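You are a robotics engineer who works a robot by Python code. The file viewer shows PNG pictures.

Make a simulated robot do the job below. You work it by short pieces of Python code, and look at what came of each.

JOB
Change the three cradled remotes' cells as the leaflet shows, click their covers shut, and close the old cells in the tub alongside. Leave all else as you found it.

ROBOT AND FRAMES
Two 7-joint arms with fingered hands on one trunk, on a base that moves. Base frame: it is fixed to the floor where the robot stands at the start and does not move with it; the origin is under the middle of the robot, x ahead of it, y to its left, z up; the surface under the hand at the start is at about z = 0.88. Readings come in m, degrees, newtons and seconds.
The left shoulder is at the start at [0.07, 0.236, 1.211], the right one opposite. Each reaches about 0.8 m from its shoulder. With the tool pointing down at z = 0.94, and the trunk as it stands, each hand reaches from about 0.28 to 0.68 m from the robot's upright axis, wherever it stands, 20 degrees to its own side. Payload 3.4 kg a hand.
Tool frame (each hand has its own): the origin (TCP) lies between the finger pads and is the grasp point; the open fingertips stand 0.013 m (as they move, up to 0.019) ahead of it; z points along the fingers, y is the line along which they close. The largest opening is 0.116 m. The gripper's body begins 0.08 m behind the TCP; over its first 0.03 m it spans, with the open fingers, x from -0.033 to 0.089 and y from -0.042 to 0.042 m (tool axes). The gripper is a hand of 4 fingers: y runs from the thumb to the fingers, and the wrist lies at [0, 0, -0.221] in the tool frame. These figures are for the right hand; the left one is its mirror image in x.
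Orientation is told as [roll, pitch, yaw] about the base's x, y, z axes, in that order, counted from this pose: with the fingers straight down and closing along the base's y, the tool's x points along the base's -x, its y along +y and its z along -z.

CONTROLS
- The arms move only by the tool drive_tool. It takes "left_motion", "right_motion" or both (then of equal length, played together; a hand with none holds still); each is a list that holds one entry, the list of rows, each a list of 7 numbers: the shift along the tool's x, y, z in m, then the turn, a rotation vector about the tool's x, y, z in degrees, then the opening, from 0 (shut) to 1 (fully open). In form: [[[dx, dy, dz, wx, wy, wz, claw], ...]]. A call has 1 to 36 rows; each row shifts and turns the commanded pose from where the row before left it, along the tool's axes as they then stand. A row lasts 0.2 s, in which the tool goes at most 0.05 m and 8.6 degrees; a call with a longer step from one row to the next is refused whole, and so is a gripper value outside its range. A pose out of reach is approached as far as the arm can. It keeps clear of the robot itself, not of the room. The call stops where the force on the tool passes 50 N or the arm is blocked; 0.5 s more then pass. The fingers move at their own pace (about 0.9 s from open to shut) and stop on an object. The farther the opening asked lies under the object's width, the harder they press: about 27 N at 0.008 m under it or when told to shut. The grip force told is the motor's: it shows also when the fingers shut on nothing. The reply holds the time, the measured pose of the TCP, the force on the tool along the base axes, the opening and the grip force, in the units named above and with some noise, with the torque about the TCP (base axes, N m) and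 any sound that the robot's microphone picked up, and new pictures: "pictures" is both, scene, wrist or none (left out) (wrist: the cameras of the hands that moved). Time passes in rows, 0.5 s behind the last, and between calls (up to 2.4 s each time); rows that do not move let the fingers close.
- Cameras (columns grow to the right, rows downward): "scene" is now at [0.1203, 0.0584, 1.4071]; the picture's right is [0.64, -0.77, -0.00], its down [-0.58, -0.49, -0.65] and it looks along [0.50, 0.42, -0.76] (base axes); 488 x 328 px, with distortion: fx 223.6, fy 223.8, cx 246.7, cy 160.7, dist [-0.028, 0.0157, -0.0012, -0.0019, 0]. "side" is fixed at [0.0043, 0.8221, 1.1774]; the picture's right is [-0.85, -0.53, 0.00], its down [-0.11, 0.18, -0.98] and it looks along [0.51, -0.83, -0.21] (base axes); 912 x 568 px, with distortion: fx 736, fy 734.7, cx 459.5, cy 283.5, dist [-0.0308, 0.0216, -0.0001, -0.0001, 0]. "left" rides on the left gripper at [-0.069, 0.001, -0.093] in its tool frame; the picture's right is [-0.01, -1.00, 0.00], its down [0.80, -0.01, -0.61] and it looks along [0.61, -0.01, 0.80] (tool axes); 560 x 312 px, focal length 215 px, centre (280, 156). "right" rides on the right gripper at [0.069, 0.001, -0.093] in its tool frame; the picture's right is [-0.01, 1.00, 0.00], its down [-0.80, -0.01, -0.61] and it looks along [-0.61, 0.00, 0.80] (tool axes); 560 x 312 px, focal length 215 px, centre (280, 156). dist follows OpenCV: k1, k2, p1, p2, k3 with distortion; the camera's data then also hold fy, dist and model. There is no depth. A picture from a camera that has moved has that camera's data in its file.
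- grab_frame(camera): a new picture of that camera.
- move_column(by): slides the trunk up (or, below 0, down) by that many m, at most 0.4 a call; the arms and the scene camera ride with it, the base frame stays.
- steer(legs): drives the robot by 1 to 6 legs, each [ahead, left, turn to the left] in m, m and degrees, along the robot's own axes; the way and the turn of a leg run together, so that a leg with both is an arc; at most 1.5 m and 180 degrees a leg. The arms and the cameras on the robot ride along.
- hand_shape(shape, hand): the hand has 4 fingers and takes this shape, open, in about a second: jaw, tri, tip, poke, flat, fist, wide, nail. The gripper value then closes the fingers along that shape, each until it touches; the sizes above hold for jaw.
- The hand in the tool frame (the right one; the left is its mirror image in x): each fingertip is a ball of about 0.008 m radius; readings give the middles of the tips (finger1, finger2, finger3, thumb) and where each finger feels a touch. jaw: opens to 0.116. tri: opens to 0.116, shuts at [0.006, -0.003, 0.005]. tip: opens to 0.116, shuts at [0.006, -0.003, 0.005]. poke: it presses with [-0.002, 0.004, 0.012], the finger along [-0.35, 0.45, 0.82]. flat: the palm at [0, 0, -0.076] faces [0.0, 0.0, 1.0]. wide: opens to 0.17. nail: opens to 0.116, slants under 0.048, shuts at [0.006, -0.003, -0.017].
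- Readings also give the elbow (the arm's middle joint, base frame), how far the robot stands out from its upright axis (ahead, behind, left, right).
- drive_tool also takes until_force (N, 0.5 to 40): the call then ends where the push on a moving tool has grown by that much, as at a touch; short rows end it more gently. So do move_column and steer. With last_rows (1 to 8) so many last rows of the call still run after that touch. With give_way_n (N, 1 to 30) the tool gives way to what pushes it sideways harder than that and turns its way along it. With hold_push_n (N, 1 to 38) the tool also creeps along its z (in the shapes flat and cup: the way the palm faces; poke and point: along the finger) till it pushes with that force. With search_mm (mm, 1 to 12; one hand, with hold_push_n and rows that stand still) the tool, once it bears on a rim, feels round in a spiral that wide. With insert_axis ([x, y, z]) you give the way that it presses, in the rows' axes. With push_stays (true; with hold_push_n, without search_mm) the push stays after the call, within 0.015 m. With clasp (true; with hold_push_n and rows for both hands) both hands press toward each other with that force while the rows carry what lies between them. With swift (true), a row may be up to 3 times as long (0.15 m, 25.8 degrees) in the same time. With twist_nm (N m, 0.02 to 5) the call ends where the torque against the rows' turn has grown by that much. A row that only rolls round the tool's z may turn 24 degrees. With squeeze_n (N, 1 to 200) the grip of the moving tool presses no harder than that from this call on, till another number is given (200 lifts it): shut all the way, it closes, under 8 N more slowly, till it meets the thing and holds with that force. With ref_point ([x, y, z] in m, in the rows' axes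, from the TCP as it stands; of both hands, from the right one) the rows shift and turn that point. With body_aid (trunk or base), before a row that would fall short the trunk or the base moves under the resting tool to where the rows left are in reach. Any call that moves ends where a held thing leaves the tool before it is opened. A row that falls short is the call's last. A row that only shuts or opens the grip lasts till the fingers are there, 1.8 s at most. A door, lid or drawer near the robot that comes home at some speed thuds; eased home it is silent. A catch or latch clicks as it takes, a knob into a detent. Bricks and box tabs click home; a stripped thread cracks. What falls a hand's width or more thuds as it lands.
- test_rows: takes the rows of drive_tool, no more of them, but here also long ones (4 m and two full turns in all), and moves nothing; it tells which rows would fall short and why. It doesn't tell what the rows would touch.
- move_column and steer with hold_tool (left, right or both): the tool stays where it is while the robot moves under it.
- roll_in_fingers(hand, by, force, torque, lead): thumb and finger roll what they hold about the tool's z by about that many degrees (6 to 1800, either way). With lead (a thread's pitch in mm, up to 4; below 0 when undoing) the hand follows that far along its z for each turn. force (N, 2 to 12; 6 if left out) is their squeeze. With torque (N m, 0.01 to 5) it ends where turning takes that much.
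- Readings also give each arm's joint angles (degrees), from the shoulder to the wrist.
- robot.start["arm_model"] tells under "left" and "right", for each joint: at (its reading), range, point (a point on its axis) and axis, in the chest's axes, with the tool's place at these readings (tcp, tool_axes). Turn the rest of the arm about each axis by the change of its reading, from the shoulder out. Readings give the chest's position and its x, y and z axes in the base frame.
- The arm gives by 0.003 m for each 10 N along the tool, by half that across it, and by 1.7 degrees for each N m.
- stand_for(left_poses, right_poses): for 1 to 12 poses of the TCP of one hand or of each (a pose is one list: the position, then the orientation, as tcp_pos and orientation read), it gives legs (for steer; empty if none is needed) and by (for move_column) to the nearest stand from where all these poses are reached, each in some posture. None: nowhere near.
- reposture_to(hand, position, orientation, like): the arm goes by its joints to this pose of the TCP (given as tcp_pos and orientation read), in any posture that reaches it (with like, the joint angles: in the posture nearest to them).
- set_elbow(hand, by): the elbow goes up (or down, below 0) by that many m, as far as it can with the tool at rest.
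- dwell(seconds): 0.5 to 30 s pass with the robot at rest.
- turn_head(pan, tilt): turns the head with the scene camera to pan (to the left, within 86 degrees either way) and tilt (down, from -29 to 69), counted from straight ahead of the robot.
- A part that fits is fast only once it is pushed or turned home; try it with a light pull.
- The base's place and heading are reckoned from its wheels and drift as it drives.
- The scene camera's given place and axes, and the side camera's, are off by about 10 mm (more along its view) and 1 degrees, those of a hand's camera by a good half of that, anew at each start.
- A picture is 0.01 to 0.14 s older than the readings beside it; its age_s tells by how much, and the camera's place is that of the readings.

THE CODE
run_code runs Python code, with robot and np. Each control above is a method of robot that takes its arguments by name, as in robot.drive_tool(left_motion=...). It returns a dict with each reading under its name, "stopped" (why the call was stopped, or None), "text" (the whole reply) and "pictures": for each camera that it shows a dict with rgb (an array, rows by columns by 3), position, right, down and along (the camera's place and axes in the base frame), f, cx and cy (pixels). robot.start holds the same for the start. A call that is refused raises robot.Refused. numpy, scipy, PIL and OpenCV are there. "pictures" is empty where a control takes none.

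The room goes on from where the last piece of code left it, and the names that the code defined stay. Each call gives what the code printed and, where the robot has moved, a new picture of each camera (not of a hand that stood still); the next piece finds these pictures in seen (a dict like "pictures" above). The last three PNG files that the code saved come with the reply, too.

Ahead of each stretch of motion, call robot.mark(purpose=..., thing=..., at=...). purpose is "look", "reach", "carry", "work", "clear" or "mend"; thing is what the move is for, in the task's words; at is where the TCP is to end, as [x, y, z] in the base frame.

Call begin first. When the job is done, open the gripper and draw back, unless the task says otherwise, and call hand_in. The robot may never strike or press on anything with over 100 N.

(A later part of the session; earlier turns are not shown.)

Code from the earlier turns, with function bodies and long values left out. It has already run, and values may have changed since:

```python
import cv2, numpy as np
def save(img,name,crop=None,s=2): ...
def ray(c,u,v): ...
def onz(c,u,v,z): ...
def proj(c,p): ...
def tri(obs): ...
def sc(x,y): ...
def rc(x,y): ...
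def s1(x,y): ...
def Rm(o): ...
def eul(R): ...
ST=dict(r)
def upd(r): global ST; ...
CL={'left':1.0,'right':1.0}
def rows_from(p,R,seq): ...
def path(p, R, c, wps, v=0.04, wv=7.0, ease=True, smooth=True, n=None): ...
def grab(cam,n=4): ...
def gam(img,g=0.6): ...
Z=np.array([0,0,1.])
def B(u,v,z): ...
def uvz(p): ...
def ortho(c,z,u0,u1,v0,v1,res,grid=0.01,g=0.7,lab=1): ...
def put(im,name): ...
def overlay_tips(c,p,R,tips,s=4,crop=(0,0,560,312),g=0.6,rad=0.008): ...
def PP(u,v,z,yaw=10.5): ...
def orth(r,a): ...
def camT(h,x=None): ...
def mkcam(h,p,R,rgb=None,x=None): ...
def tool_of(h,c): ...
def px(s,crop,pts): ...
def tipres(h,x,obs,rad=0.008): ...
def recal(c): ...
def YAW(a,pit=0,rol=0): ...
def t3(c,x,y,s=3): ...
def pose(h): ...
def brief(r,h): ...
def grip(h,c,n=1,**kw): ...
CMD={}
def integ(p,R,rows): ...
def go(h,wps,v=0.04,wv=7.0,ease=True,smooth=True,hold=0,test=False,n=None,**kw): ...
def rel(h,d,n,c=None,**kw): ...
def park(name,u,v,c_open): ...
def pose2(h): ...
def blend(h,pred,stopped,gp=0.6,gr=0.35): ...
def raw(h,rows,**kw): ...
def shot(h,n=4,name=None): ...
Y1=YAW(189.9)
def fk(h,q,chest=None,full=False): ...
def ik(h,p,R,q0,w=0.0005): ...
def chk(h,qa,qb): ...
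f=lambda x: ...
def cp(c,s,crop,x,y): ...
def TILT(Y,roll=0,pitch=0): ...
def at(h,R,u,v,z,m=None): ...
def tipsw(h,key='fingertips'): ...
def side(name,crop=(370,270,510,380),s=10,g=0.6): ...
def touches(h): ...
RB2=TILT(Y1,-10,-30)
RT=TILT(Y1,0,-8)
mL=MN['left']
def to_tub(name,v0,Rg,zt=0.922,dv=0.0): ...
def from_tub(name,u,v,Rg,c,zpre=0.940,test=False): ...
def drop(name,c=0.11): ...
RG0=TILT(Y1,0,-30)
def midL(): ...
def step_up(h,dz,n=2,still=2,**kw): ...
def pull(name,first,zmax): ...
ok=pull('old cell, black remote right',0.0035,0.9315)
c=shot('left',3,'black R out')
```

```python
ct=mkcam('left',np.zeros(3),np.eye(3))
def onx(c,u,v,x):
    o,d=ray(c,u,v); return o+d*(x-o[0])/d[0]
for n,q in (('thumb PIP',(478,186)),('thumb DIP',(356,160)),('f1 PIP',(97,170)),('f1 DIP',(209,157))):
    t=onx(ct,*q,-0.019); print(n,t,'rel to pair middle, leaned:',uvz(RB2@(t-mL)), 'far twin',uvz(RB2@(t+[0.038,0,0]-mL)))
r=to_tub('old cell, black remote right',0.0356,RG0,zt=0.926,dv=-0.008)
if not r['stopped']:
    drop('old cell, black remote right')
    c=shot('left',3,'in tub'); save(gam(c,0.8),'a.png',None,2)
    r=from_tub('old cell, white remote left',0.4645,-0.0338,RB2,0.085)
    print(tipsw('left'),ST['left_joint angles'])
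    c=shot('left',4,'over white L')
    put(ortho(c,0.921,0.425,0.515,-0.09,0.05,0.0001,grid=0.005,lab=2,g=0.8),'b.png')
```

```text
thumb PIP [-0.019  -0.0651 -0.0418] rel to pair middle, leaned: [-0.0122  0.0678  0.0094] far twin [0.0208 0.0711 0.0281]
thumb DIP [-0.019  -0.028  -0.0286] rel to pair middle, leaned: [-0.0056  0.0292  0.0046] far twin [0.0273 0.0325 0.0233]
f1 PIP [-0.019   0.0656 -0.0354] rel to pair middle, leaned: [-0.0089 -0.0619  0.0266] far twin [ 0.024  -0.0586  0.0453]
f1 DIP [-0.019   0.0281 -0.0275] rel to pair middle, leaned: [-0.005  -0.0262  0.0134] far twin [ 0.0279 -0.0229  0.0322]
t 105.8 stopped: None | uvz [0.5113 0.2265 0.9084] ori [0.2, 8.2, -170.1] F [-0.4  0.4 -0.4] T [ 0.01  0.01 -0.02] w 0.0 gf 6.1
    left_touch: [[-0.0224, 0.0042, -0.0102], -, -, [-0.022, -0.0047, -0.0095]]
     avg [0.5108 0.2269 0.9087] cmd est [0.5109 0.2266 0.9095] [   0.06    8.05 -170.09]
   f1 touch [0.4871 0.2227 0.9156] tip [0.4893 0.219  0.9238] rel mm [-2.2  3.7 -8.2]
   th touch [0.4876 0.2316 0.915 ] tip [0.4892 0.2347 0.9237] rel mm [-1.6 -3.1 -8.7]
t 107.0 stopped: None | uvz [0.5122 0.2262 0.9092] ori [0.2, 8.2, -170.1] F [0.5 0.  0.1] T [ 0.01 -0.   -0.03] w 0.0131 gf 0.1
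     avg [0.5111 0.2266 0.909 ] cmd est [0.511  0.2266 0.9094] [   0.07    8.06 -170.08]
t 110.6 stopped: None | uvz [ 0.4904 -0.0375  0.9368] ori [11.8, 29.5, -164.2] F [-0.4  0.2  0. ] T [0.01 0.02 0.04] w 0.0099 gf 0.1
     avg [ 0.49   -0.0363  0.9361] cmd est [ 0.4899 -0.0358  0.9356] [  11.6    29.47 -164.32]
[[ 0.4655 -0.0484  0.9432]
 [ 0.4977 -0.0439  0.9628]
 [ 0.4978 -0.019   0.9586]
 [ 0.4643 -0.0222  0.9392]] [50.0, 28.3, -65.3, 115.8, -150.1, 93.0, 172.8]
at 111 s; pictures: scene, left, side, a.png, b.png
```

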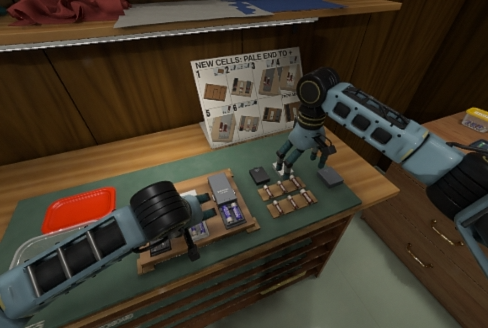

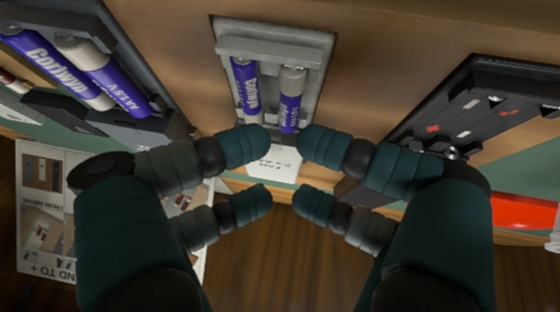

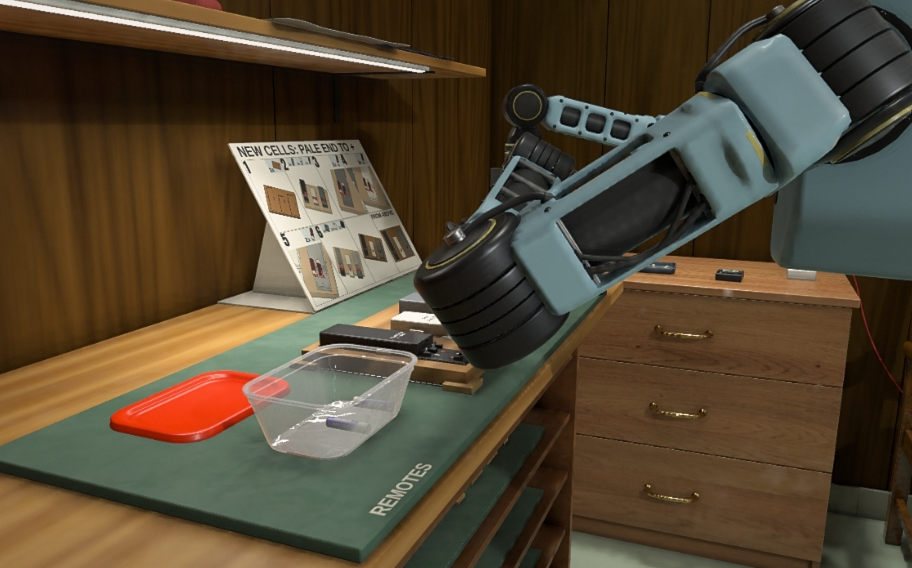

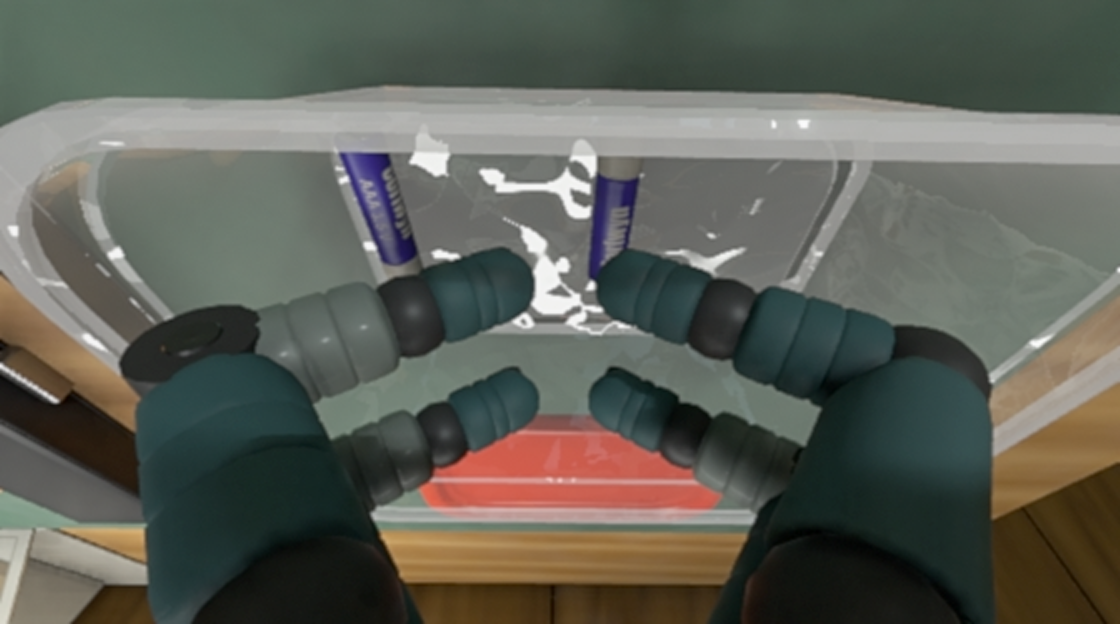

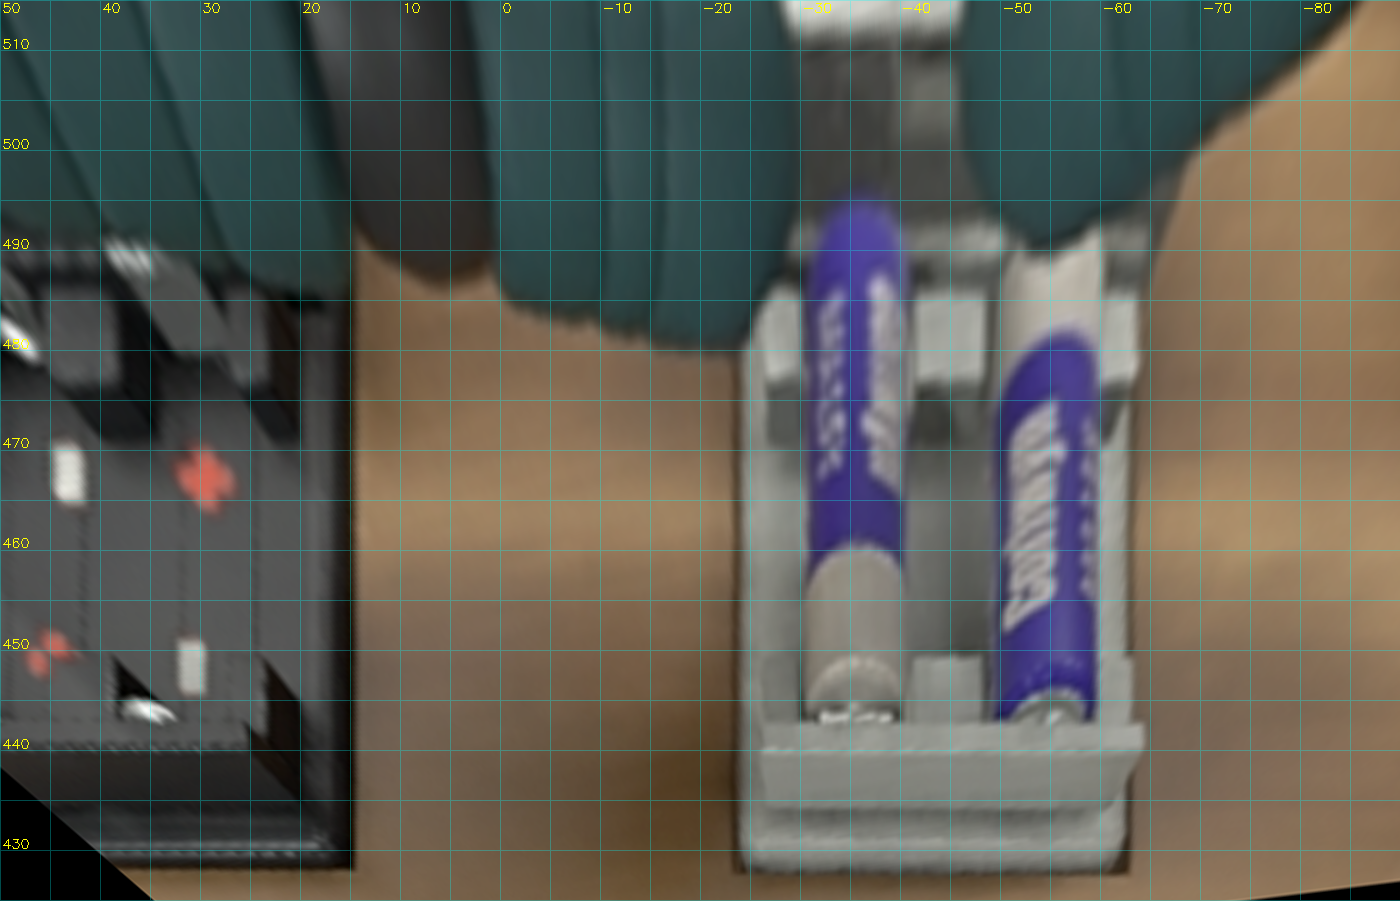

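```python
print(ST['left_elbow'],uvz(ST['left_elbow']))
r=go('left',[(at('left',RB2,0.4645,-0.0340,0.9245,mL),RB2,0.085)],n=4); touches('left')
print(tipsw('left'))
ok=pull('old cell, white remote left',0.004,0.9315)
if ok:
    r=rel('left',(0,0.0005,0.012),3,squeeze_n=14); touches('left')
c=shot('left',3,'white L out'); save(gam(c,0.8),'a.png',(190,20,370,160),8)
```

```text
[0.2718, 0.3416, 1.0551] [0.3265 0.2898 1.0551]
t 111.8 stopped: None | uvz [ 0.4906 -0.0342  0.9201] ori [11.5, 29.6, -164.4] F [-0.3  1.5  3.2] T [-0.02  0.07 -0.03] w 0.01 gf 0.1
    left_touch: [[-0.0236, 0.015, -0.0119], -, -, [-0.0236, -0.011, -0.0095]]
     avg [ 0.4899 -0.0337  0.9204] cmd est [ 0.4897 -0.035   0.9189] [  11.51   29.5  -164.37]
   f1 touch [ 0.4636 -0.0488  0.9215] tip [ 0.4646 -0.0441  0.9289] rel mm [-1.1 -4.7 -7.4]
   th touch [ 0.4648 -0.0235  0.9149] tip [ 0.4644 -0.0198  0.9248] rel mm [ 0.4 -3.8 -9.9]
[[ 0.4646 -0.0441  0.9289]
 [ 0.4976 -0.0415  0.947 ]
 [ 0.4977 -0.0166  0.9429]
 [ 0.4644 -0.0198  0.9248]]
t 113.1 stopped: None | uvz [ 0.4904 -0.0359  0.9205] ori [11.4, 29.6, -164.4] F [ 0.6 -0.2  1.7] T [-0.02  0.04 -0.03] w 0.0011 gf 22.3
    left_touch: [[-0.0198, 0.0055, -0.0114], -, -, [-0.0189, -0.0037, -0.0118]]
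     avg [ 0.4899 -0.0353  0.9202] cmd est [ 0.4897 -0.0351  0.9192] [  11.49   29.5  -164.38]
   f1 touch [ 0.467  -0.0407  0.9211] tip [ 0.4639 -0.0427  0.929 ] rel mm [ 3.1  2.  -7.9]
   th touch [ 0.4676 -0.0315  0.9203] tip [ 0.4638 -0.0264  0.9257] rel mm [ 3.8 -5.1 -5.3]
t 114.5 stopped: None | uvz [ 0.491  -0.0353  0.9233] ori [11.4, 29.8, -164.3] F [ 0.2 -1.  -0.7] T [ 0.03 -0.05  0.03] w 0.0003 gf 9.6
    left_touch: [[-0.0218, 0.0063, -0.0109], -, -, [-0.0221, -0.0052, -0.0113]]
     avg [ 0.4914 -0.0352  0.9228] cmd est [ 0.4904 -0.0351  0.9231] [  11.44   29.57 -164.38]
   f1 touch [ 0.467  -0.0417  0.9224] tip [ 0.4652 -0.0419  0.9318] rel mm [ 1.8  0.2 -9.4]
   th touch [ 0.4666 -0.0303  0.9206] tip [ 0.4655 -0.0278  0.9288] rel mm [ 1.1 -2.5 -8.2]
t 115.6 stopped: None | uvz [ 0.4897 -0.0338  0.925 ] ori [11.4, 29.7, -164.6] F [0.3 2.2 2. ] T [ 0.02  0.04 -0.02] w 0.0003 gf 5.3
     avg [ 0.4903 -0.0341  0.9253] cmd est [ 0.4904 -0.0351  0.9246] [  11.44   29.57 -164.38]
no touch
slipped? 0.9329307257151276
at 116 s; pictures: scene, left, side, a.png
```

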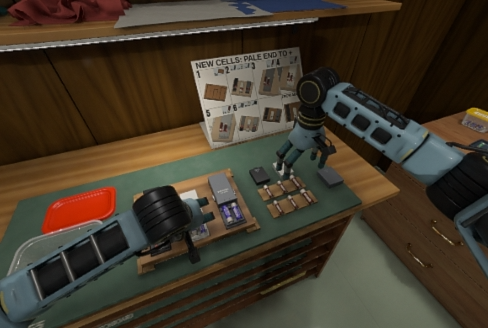

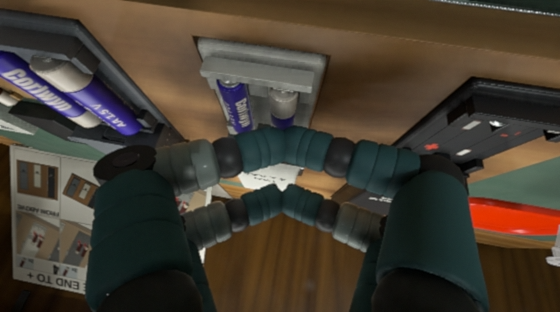

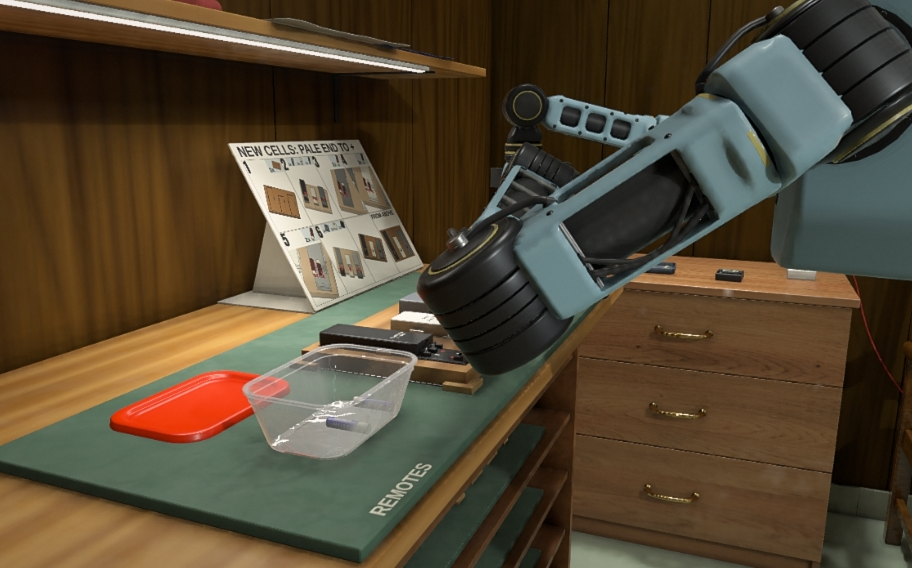

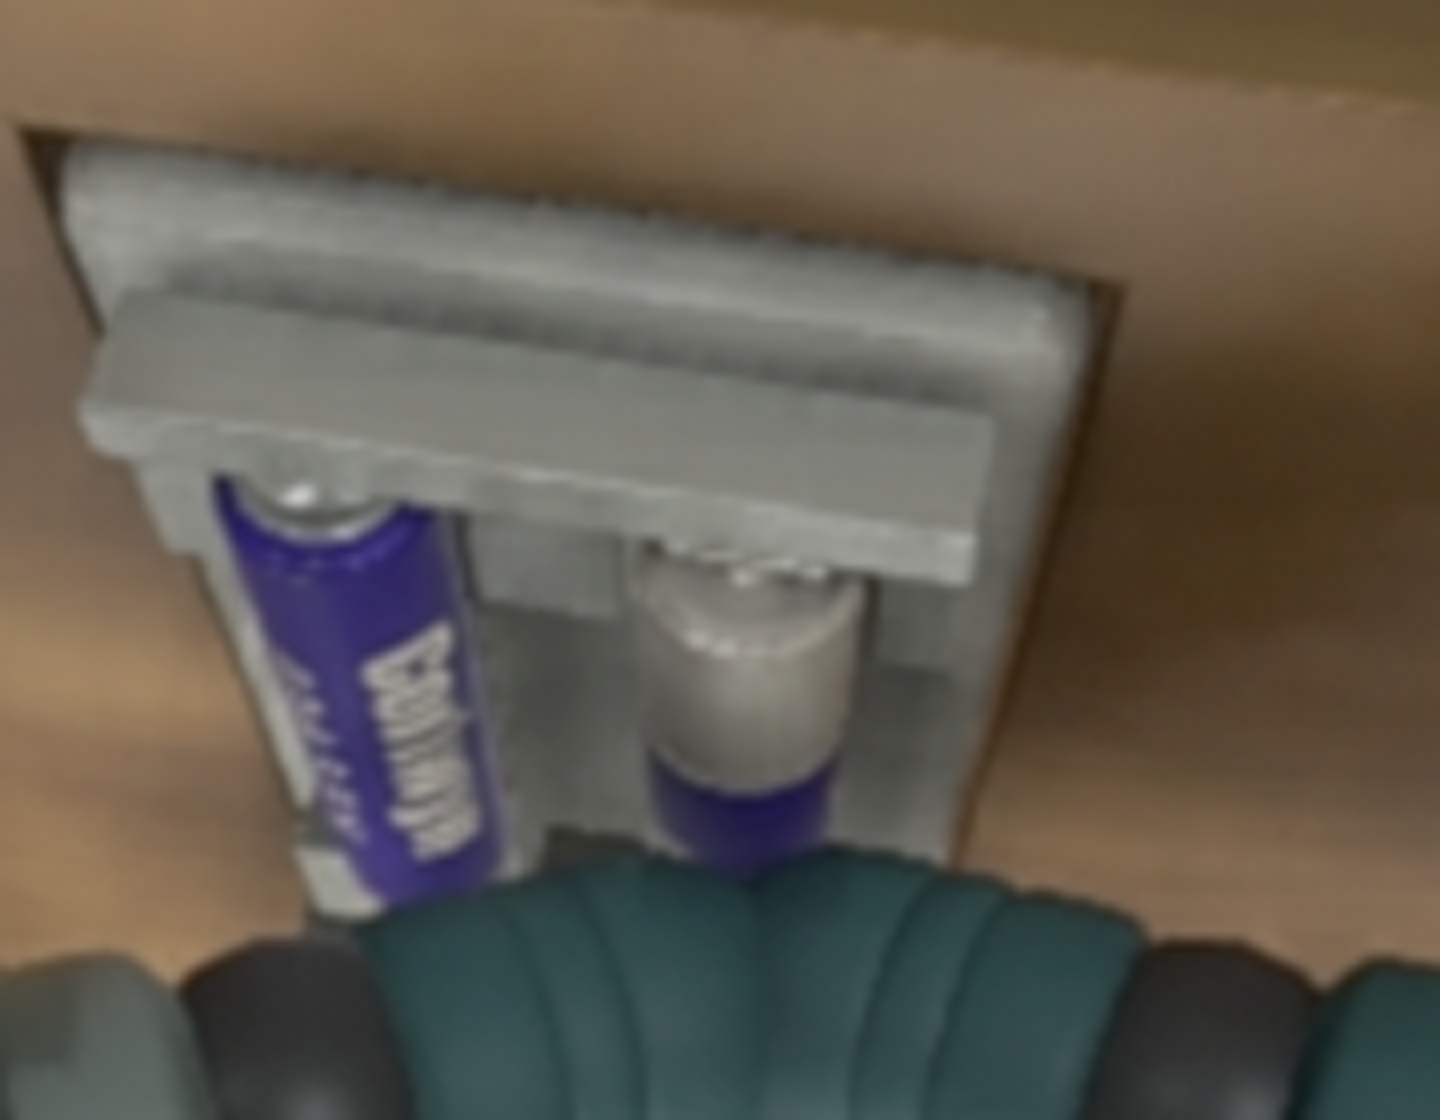

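```python
robot.mark(purpose='mend',thing='old cell, white remote left',at=at('left',RB2,0.4645,-0.0345,0.9225,mL).tolist())
r=go('left',[(at('left',RB2,0.4645,-0.0345,0.932,mL),RB2,0.085)],n=2,ease=False,hold=1)
r=go('left',[(at('left',RB2,0.4645,-0.0345,0.9222,mL),RB2,0.085)],n=3,hold=1); touches('left')
def pull2(name,steps,zmax,sq=22):
    robot.mark(purpose='work',thing=name,at=(CMD['left'][0]+0.025*Z).tolist())
    r=grip('left',0.0,n=2,squeeze_n=sq); touches('left')
    for dv,dz in steps:
        p,R=CMD['left']; s=R.T@B(0,dv,dz)
        r=raw('left',[[*s/2,0,0,0,0]]*2+[[0,0,0,0,0,0,0]]*2); touches('left')
        print([l for l in r['text'].split('\n') if 'left_mean' in l])
        if 'pop' in r['text']: return True
        t=tipsw('left'); zt=(t[0,2]+t[3,2])/2
        if r['stopped'] or zt>zmax: print('slipped?',zt); return False
    return False
ok=pull2('old cell, white remote left',[(-0.0008,0.0045),(-0.0005,0.002),(-0.0005,0.002),(0,0.002),(0,0.002)],0.9315)
if ok:
    r=rel('left',(0,0.001,0.012),3,squeeze_n=14); touches('left')
c=shot('left',3,'white L out'); save(gam(c,0.8),'a.png',(190,20,370,160),8)
```

```text
t 116.5 stopped: None | uvz [ 0.4902 -0.0363  0.9267] ori [11.3, 29.7, -164.5] F [ 0.5  0.7 -0.7] T [-0.02  0.01 -0.01] w 0.0097 gf 0.1
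     avg [ 0.4899 -0.0357  0.9267] cmd est [ 0.4898 -0.0356  0.9266] [  11.43   29.56 -164.41]
t 117.8 stopped: None | uvz [ 0.4903 -0.034   0.9201] ori [11.9, 29.2, -164.3] F [0.2 1.7 7.7] T [ 0.02  0.21 -0.1 ] w 0.0108 gf 0.0
    left_touch: [[-0.0221, 0.0134, -0.0145], -, -, [-0.0227, -0.0099, -0.0101]]
     avg [ 0.4902 -0.0336  0.9199] cmd est [ 0.4897 -0.0355  0.9166] [  11.51   29.5  -164.37]
   f1 touch [ 0.4638 -0.0465  0.9239] tip [ 0.4645 -0.0442  0.9278] rel mm [-0.7 -2.3 -3.9]
   th touch [ 0.4655 -0.0243  0.9157] tip [ 0.4648 -0.019   0.9238] rel mm [ 0.6 -5.3 -8.1]
t 119.0 stopped: None | uvz [ 0.4902 -0.035   0.919 ] ori [11.9, 29.2, -164.1] F [-0.   0.3  4.2] T [-0.04  0.16 -0.02] w 0.0014 gf 5.0
    left_touch: [[-0.0205, 0.0091, -0.0162], -, -, [-0.0205, -0.0029, -0.016]]
     avg [ 0.4899 -0.0343  0.9186] cmd est [ 0.4897 -0.0355  0.9166] [  11.51   29.5  -164.37]
   f1 touch [ 0.464  -0.0426  0.9241] tip [ 0.4645 -0.0442  0.9272] rel mm [-0.5  1.7 -3.2]
   th touch [ 0.4641 -0.0308  0.9217] tip [ 0.4645 -0.026   0.923 ] rel mm [-0.4 -4.8 -1.2]
t 120.3 stopped: None | uvz [ 0.4895 -0.0351  0.9216] ori [11.8, 29.4, -164.3] F [-0.   3.4 -0.7] T [-0.02 -0.03 -0.05] w 0.0004 gf 8.9
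    left_touch: [[-0.0208, 0.0046, -0.0108], -, -, [-0.0203, -0.0036, -0.0111]]
     avg [ 0.489  -0.0346  0.9219] cmd est [ 0.4897 -0.0363  0.9211] [  11.51   29.5  -164.37]
   f1 touch [ 0.4656 -0.0393  0.9217] tip [ 0.4632 -0.0422  0.9303] rel mm [ 2.4  2.9 -8.6]
   th touch [ 0.4659 -0.0311  0.9207] tip [ 0.4637 -0.0263  0.9262] rel mm [ 2.2 -4.8 -5.5]
['left_mean force: [-0.56, 2.22, -0.1]']
t 121.8 stopped: None | uvz [ 0.4893 -0.0352  0.9221] ori [11.8, 29.5, -164.2] F [-0.   2.7 -2.3] T [ 0.02 -0.07 -0.07] w 0.0 gf 20.3
    left_touch: [[-0.0202, 0.0061, -0.011], -, -, [-0.0209, -0.004, -0.0094]]
     avg [ 0.4889 -0.0346  0.9224] cmd est [ 0.4897 -0.0368  0.9231] [  11.51   29.5  -164.37]
   f1 touch [ 0.4659 -0.0408  0.9229] tip [ 0.4631 -0.0423  0.9308] rel mm [ 2.8  1.5 -7.9]
   th touch [ 0.4661 -0.0311  0.9194] tip [ 0.4635 -0.0275  0.9267] rel mm [ 2.7 -3.6 -7.3]
['left_mean force: [-0.42, 3.05, -2.71]']
t 122.7 stopped: None | uvz [ 0.4893 -0.0355  0.9233] ori [11.8, 29.4, -164.5] F [-1.7  2.9 -3.3] T [ 0.05 -0.03 -0.12] w 0.0 gf 21.9
    left_touch: [[-0.0213, 0.0061, -0.01], -, -, [-0.0203, -0.0038, -0.0101]]
     avg [ 0.489  -0.0355  0.9241] cmd est [ 0.4897 -0.0373  0.9251] [  11.51   29.5  -164.37]
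   f1 touch [ 0.4655 -0.0418  0.9232] tip [ 0.4644 -0.0435  0.9316] rel mm [ 1.1  1.7 -8.4]
   th touch [ 0.4664 -0.032   0.9221] tip [ 0.4641 -0.0276  0.9272] rel mm [ 2.3 -4.4 -5.1]
['left_mean force: [-1.62, 3.52, -3.76]']
t 124.1 stopped: None | uvz [ 0.4901 -0.0369  0.9283] ori [11.8, 29.5, -164.2] F [-0.4  0.1 -0.3] T [-0.02  0.03 -0.01] w 0.0 gf 9.6
    left_touch: [[-0.0213, 0.0056, -0.0106], -, -, [-0.0205, -0.0039, -0.0103]]
    heard: pop
     avg [ 0.4901 -0.0368  0.9282] cmd est [ 0.4899 -0.0371  0.9275] [  11.61   29.46 -164.32]
   f1 touch [ 0.4664 -0.0426  0.9277] tip [ 0.4644 -0.0451  0.9359] rel mm [ 1.9  2.6 -8.1]
   th touch [ 0.4672 -0.0332  0.9262] tip [ 0.4651 -0.0289  0.9332] rel mm [ 2.1 -4.3 -7. ]
['left_mean force: [-0.75, 0.16, -0.09]']
t 125.2 stopped: None | uvz [ 0.4899 -0.0348  0.9406] ori [11.8, 29.5, -164.2] F [-0.8  0.5 -0.6] T [-0.   -0.01  0.02] w 0.0 gf 6.5
    left_touch: [[-0.0208, 0.0055, -0.0105], -, -, [-0.0206, -0.0024, -0.0105]]
     avg [ 0.4895 -0.0349  0.9397] cmd est [ 0.4897 -0.0356  0.9396] [  11.65   29.41 -164.27]
   f1 touch [ 0.4662 -0.0405  0.9394] tip [ 0.4638 -0.0433  0.9474] rel mm [ 2.4  2.7 -8. ]
   th touch [ 0.4664 -0.0327  0.9381] tip [ 0.4641 -0.0271  0.9429] rel mm [ 2.3 -5.6 -4.8]
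at 125 s; pictures: scene, left, side, a.png
```

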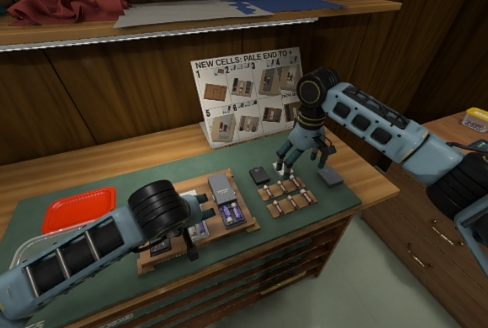

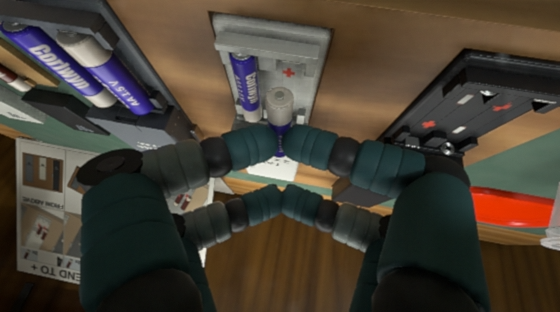

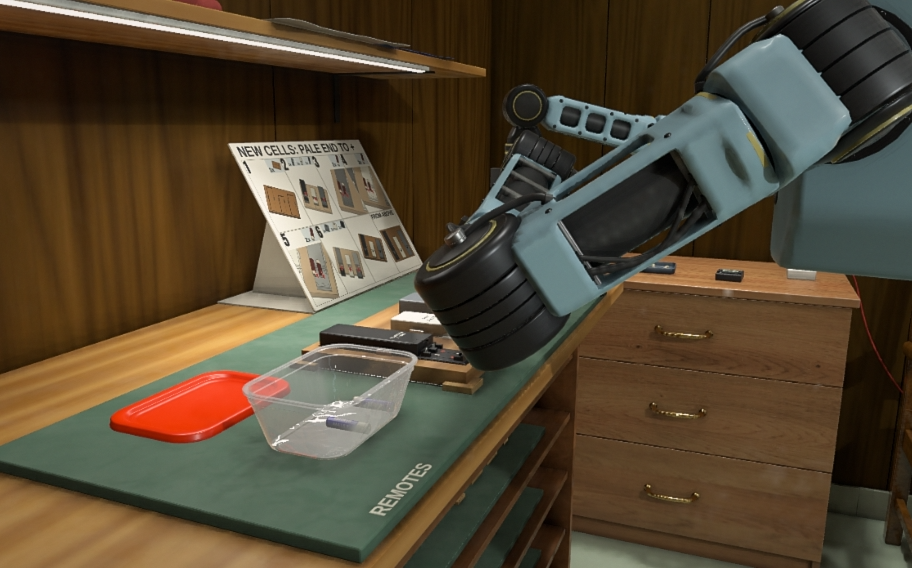

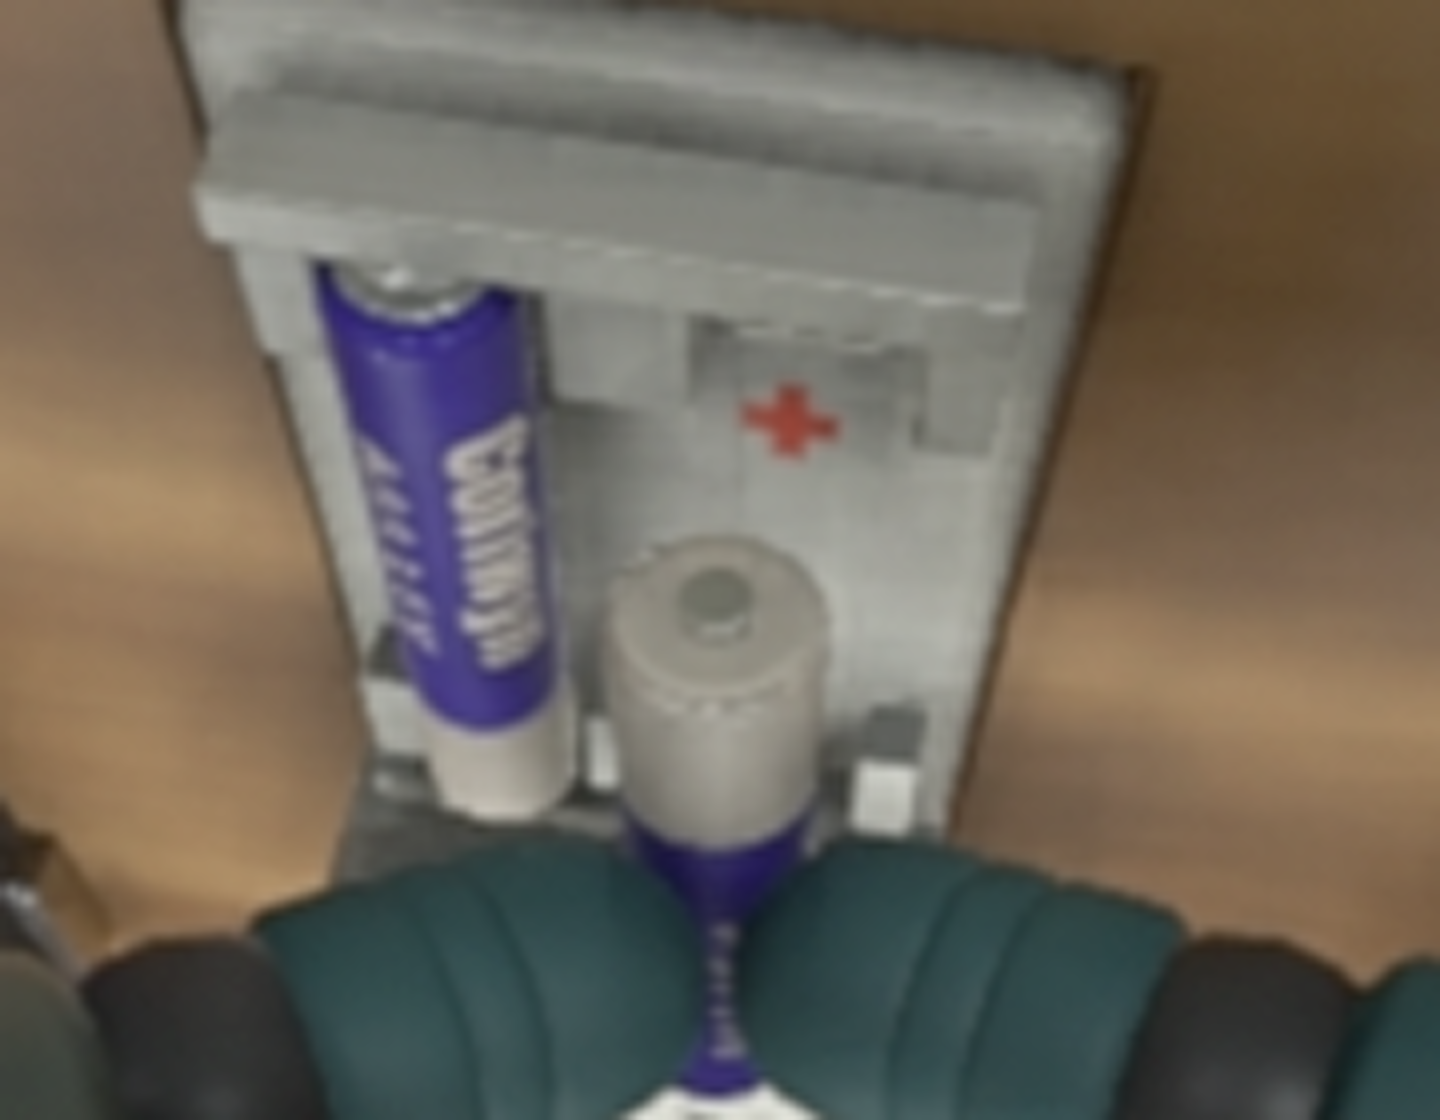

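```python
r=to_tub('old cell, white remote left',-0.035,RB2,zt=0.928,dv=0.008)
RG8=TILT(Y1,-8,-30)
if not r['stopped']:
    drop('old cell, white remote left')
    c=shot('left',3,'in tub'); save(gam(c,0.8),'a.png',None,2)
    r=from_tub('old cell, white remote right',0.4645,-0.0535,RG8,0.11)
    print(tipsw('left'),ST['left_joint angles'],uvz(ST['left_elbow']))
    c=shot('left',4,'over white R')
    put(ortho(c,0.922,0.425,0.515,-0.17,-0.02,0.0001,grid=0.005,lab=2,g=0.8),'b.png')
```

```text
t 129.0 stopped: None | uvz [0.5119 0.2427 0.9146] ori [0.1, 8.1, -170.1] F [-0.6  0.1  0.5] T [ 0.    0.   -0.03] w 0.0 gf 6.8
    left_touch: [[-0.0219, 0.0065, -0.0096], -, -, [-0.0227, -0.0036, -0.0096]]
     avg [0.5112 0.2434 0.9148] cmd est [0.5112 0.243  0.9143] [   0.02    8.01 -170.12]
   f1 touch [0.4882 0.237  0.9212] tip [0.4896 0.2339 0.93  ] rel mm [-1.5  3.1 -8.8]
   th touch [0.4874 0.2471 0.9211] tip [0.4898 0.2492 0.9292] rel mm [-2.4 -2.1 -8.1]
t 130.2 stopped: None | uvz [0.5117 0.2428 0.9147] ori [0.1, 8.1, -170.1] F [-0.1  0.2  0.7] T [ 0.02 -0.01  0.04] w 0.0131 gf 0.0
     avg [0.511  0.2436 0.9149] cmd est [0.5112 0.2431 0.9145] [   0.02    8.01 -170.13]
t 133.8 stopped: None | uvz [ 0.4892 -0.0573  0.9327] ori [8.8, 29.5, -165.6] F [-0.1  0.1 -0.8] T [ 0.01 -0.02  0.  ] w 0.013 gf 0.0
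     avg [ 0.4886 -0.0564  0.9333] cmd est [ 0.4889 -0.0558  0.9337] [   9.11   29.6  -165.52]
[[ 0.4633 -0.0709  0.9408]
 [ 0.496  -0.0668  0.9587]
 [ 0.4968 -0.0394  0.9555]
 [ 0.4632 -0.0425  0.9382]] [51.3, 22.5, -66.8, 111.2, -151.7, 96.1, 172.4] [0.3327 0.2649 1.0518]
at 134 s; pictures: scene, left, side, a.png, b.png
```

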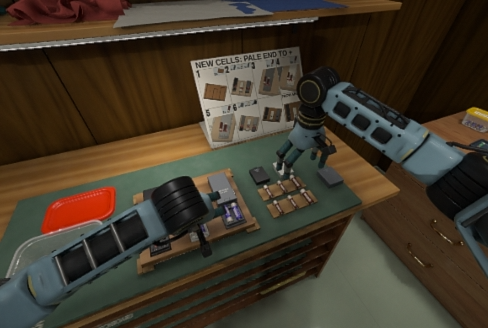

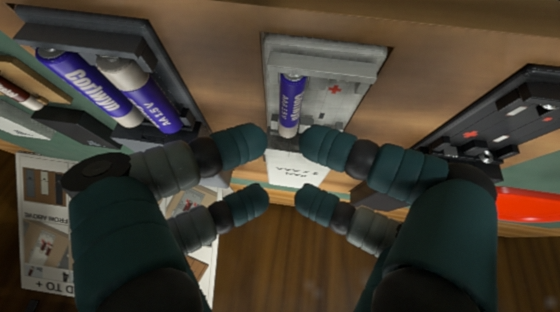

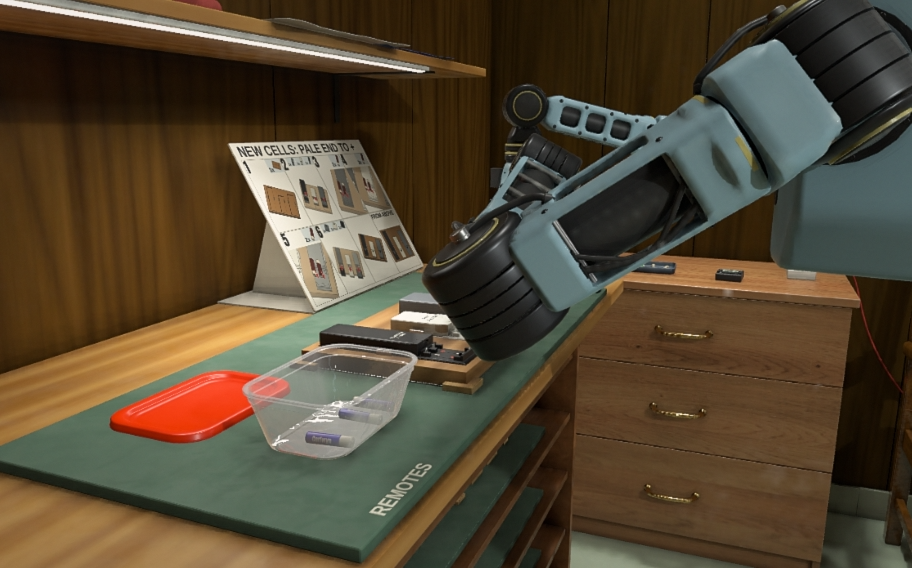

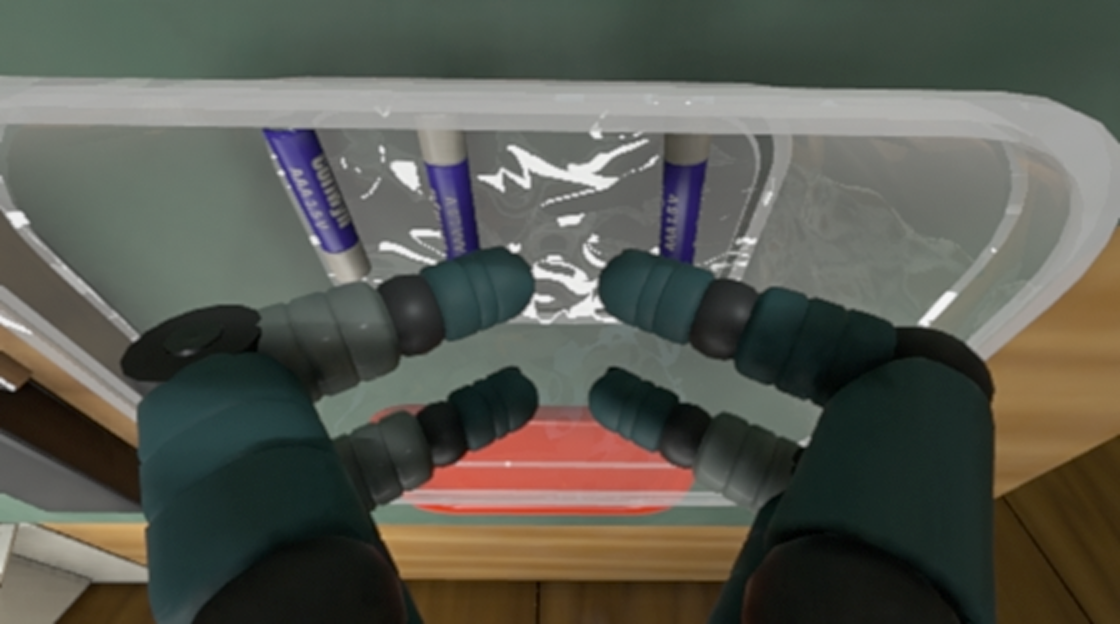

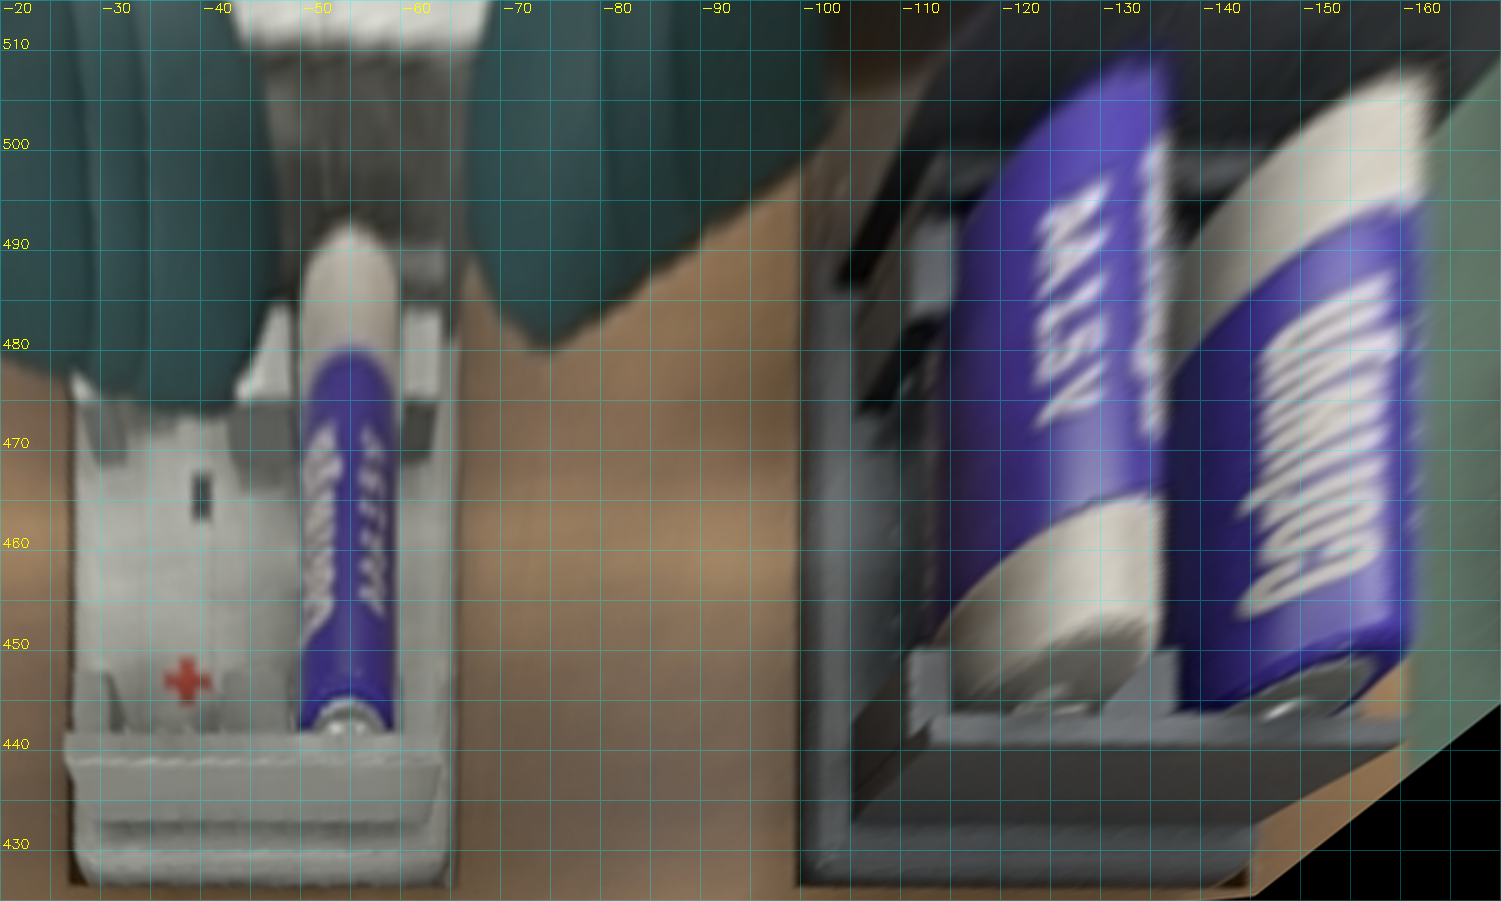

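```python
r=go('left',[(at('left',RG8,0.4645,-0.0535,0.9238,mL),RG8,0.11)],n=4); touches('left')
ok=pull2('old cell, white remote right',[(-0.0003,0.0038),(-0.0003,0.002),(0,0.003),(0,0.002),(0,0.002)],0.9315)
if ok:
    r=rel('left',(0,0.0005,0.012),3,squeeze_n=14); touches('left')
c=shot('left',3,'white R out'); save(gam(c,0.8),'a.png',(190,20,370,160),8)
```

```text
t 135.5 stopped: None | uvz [ 0.4905 -0.0539  0.9204] ori [9.3, 29.6, -165.4] F [0.2 0.6 6.6] T [ 0.05  0.15 -0.02] w 0.0125 gf 0.0
    left_touch: [-, -, -, [-0.0234, -0.0106, -0.009]]
     avg [ 0.4898 -0.0537  0.9204] cmd est [ 0.4897 -0.0543  0.9182] [   9.22   29.68 -165.51]
   th touch [ 0.465  -0.0438  0.9151] tip [ 0.4644 -0.0398  0.9252] rel mm [  0.6  -4.  -10. ]
t 136.5 stopped: None | uvz [ 0.4905 -0.0537  0.9181] ori [9.5, 29.6, -165.3] F [-0.2  1.1  4.1] T [0.   0.13 0.  ] w 0.0018 gf 5.4
    left_touch: [[-0.0197, 0.0064, -0.016], -, -, [-0.0217, -0.0034, -0.0149]]
     avg [ 0.4903 -0.0538  0.9184] cmd est [ 0.4897 -0.0543  0.9182] [   9.22   29.68 -165.51]
   f1 touch [ 0.4653 -0.0596  0.9233] tip [ 0.4657 -0.0643  0.9262] rel mm [-0.4  4.7 -2.9]
   th touch [ 0.4641 -0.0502  0.92  ] tip [ 0.4646 -0.0446  0.9225] rel mm [-0.5 -5.5 -2.5]
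t 137.4 stopped: None | uvz [ 0.4894 -0.0546  0.9227] ori [9.5, 29.7, -165.3] F [0.2 0.8 1.4] T [-0.    0.04  0.01] w 0.0011 gf 4.9
    left_touch: [[-0.0213, 0.0047, -0.0127], -, -, [-0.0208, -0.0038, -0.0129]]
     avg [ 0.4891 -0.0539  0.9226] cmd est [ 0.4895 -0.0543  0.9222] [   9.3    29.65 -165.42]
   f1 touch [ 0.4643 -0.0586  0.9236] tip [ 0.4637 -0.0619  0.9301] rel mm [ 0.7  3.3 -6.5]
   th touch [ 0.4646 -0.0501  0.9228] tip [ 0.4634 -0.0448  0.9267] rel mm [ 1.3 -5.3 -3.9]
['left_mean force: [-0.08, 0.39, 0.99]']
t 138.8 stopped: None | uvz [ 0.4891 -0.0545  0.9222] ori [9.4, 29.8, -165.2] F [-0.8  1.6 -3.2] T [ 0.01 -0.07 -0.06] w 0.0 gf 16.2
    left_touch: [[-0.0204, 0.0051, -0.0098], -, -, [-0.0218, -0.0046, -0.0104]]
     avg [ 0.4895 -0.0541  0.9228] cmd est [ 0.4895 -0.0546  0.9242] [   9.3    29.65 -165.42]
   f1 touch [ 0.4669 -0.0595  0.9218] tip [ 0.4643 -0.0623  0.9294] rel mm [ 2.6  2.9 -7.6]
   th touch [ 0.4654 -0.0499  0.9202] tip [ 0.4637 -0.045   0.9268] rel mm [ 1.7 -4.9 -6.6]
['left_mean force: [-1.06, 0.73, -2.82]']
t 139.8 stopped: None | uvz [ 0.4901 -0.0538  0.9273] ori [9.7, 29.8, -165.3] F [-3.2  1.5 -1.3] T [ 0.05  0.01 -0.03] w 0.0 gf 21.9
    left_touch: [[-0.0211, 0.0056, -0.0099], -, -, [-0.0213, -0.0046, -0.0094]]
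    heard: pop
     avg [ 0.49   -0.0545  0.9268] cmd est [ 0.4895 -0.0546  0.9272] [   9.3    29.65 -165.42]
   f1 touch [ 0.4668 -0.0603  0.9256] tip [ 0.4648 -0.0626  0.9335] rel mm [ 2.   2.3 -7.8]
   th touch [ 0.4668 -0.0503  0.9236] tip [ 0.4643 -0.0453  0.9308] rel mm [ 2.6 -5.  -7.2]
['left_mean force: [-3.48, 1.41, -1.87]']
t 140.8 stopped: None | uvz [ 0.4905 -0.0536  0.9385] ori [9.6, 29.8, -165.3] F [-0.2 -0.1  0. ] T [-0.01  0.01  0.01] w 0.0 gf 6.6
    left_touch: [[-0.0208, 0.005, -0.0113], -, -, [-0.0216, -0.0038, -0.0104]]
     avg [ 0.4902 -0.0536  0.9381] cmd est [ 0.4898 -0.0539  0.9388] [   9.37   29.68 -165.37]
   f1 touch [ 0.4666 -0.0586  0.9382] tip [ 0.4657 -0.0624  0.9431] rel mm [ 0.9  3.7 -4.9]
   th touch [ 0.4663 -0.0501  0.9357] tip [ 0.4651 -0.0456  0.9432] rel mm [ 1.2 -4.5 -7.5]
at 141 s; pictures: scene, left, side, a.png
```

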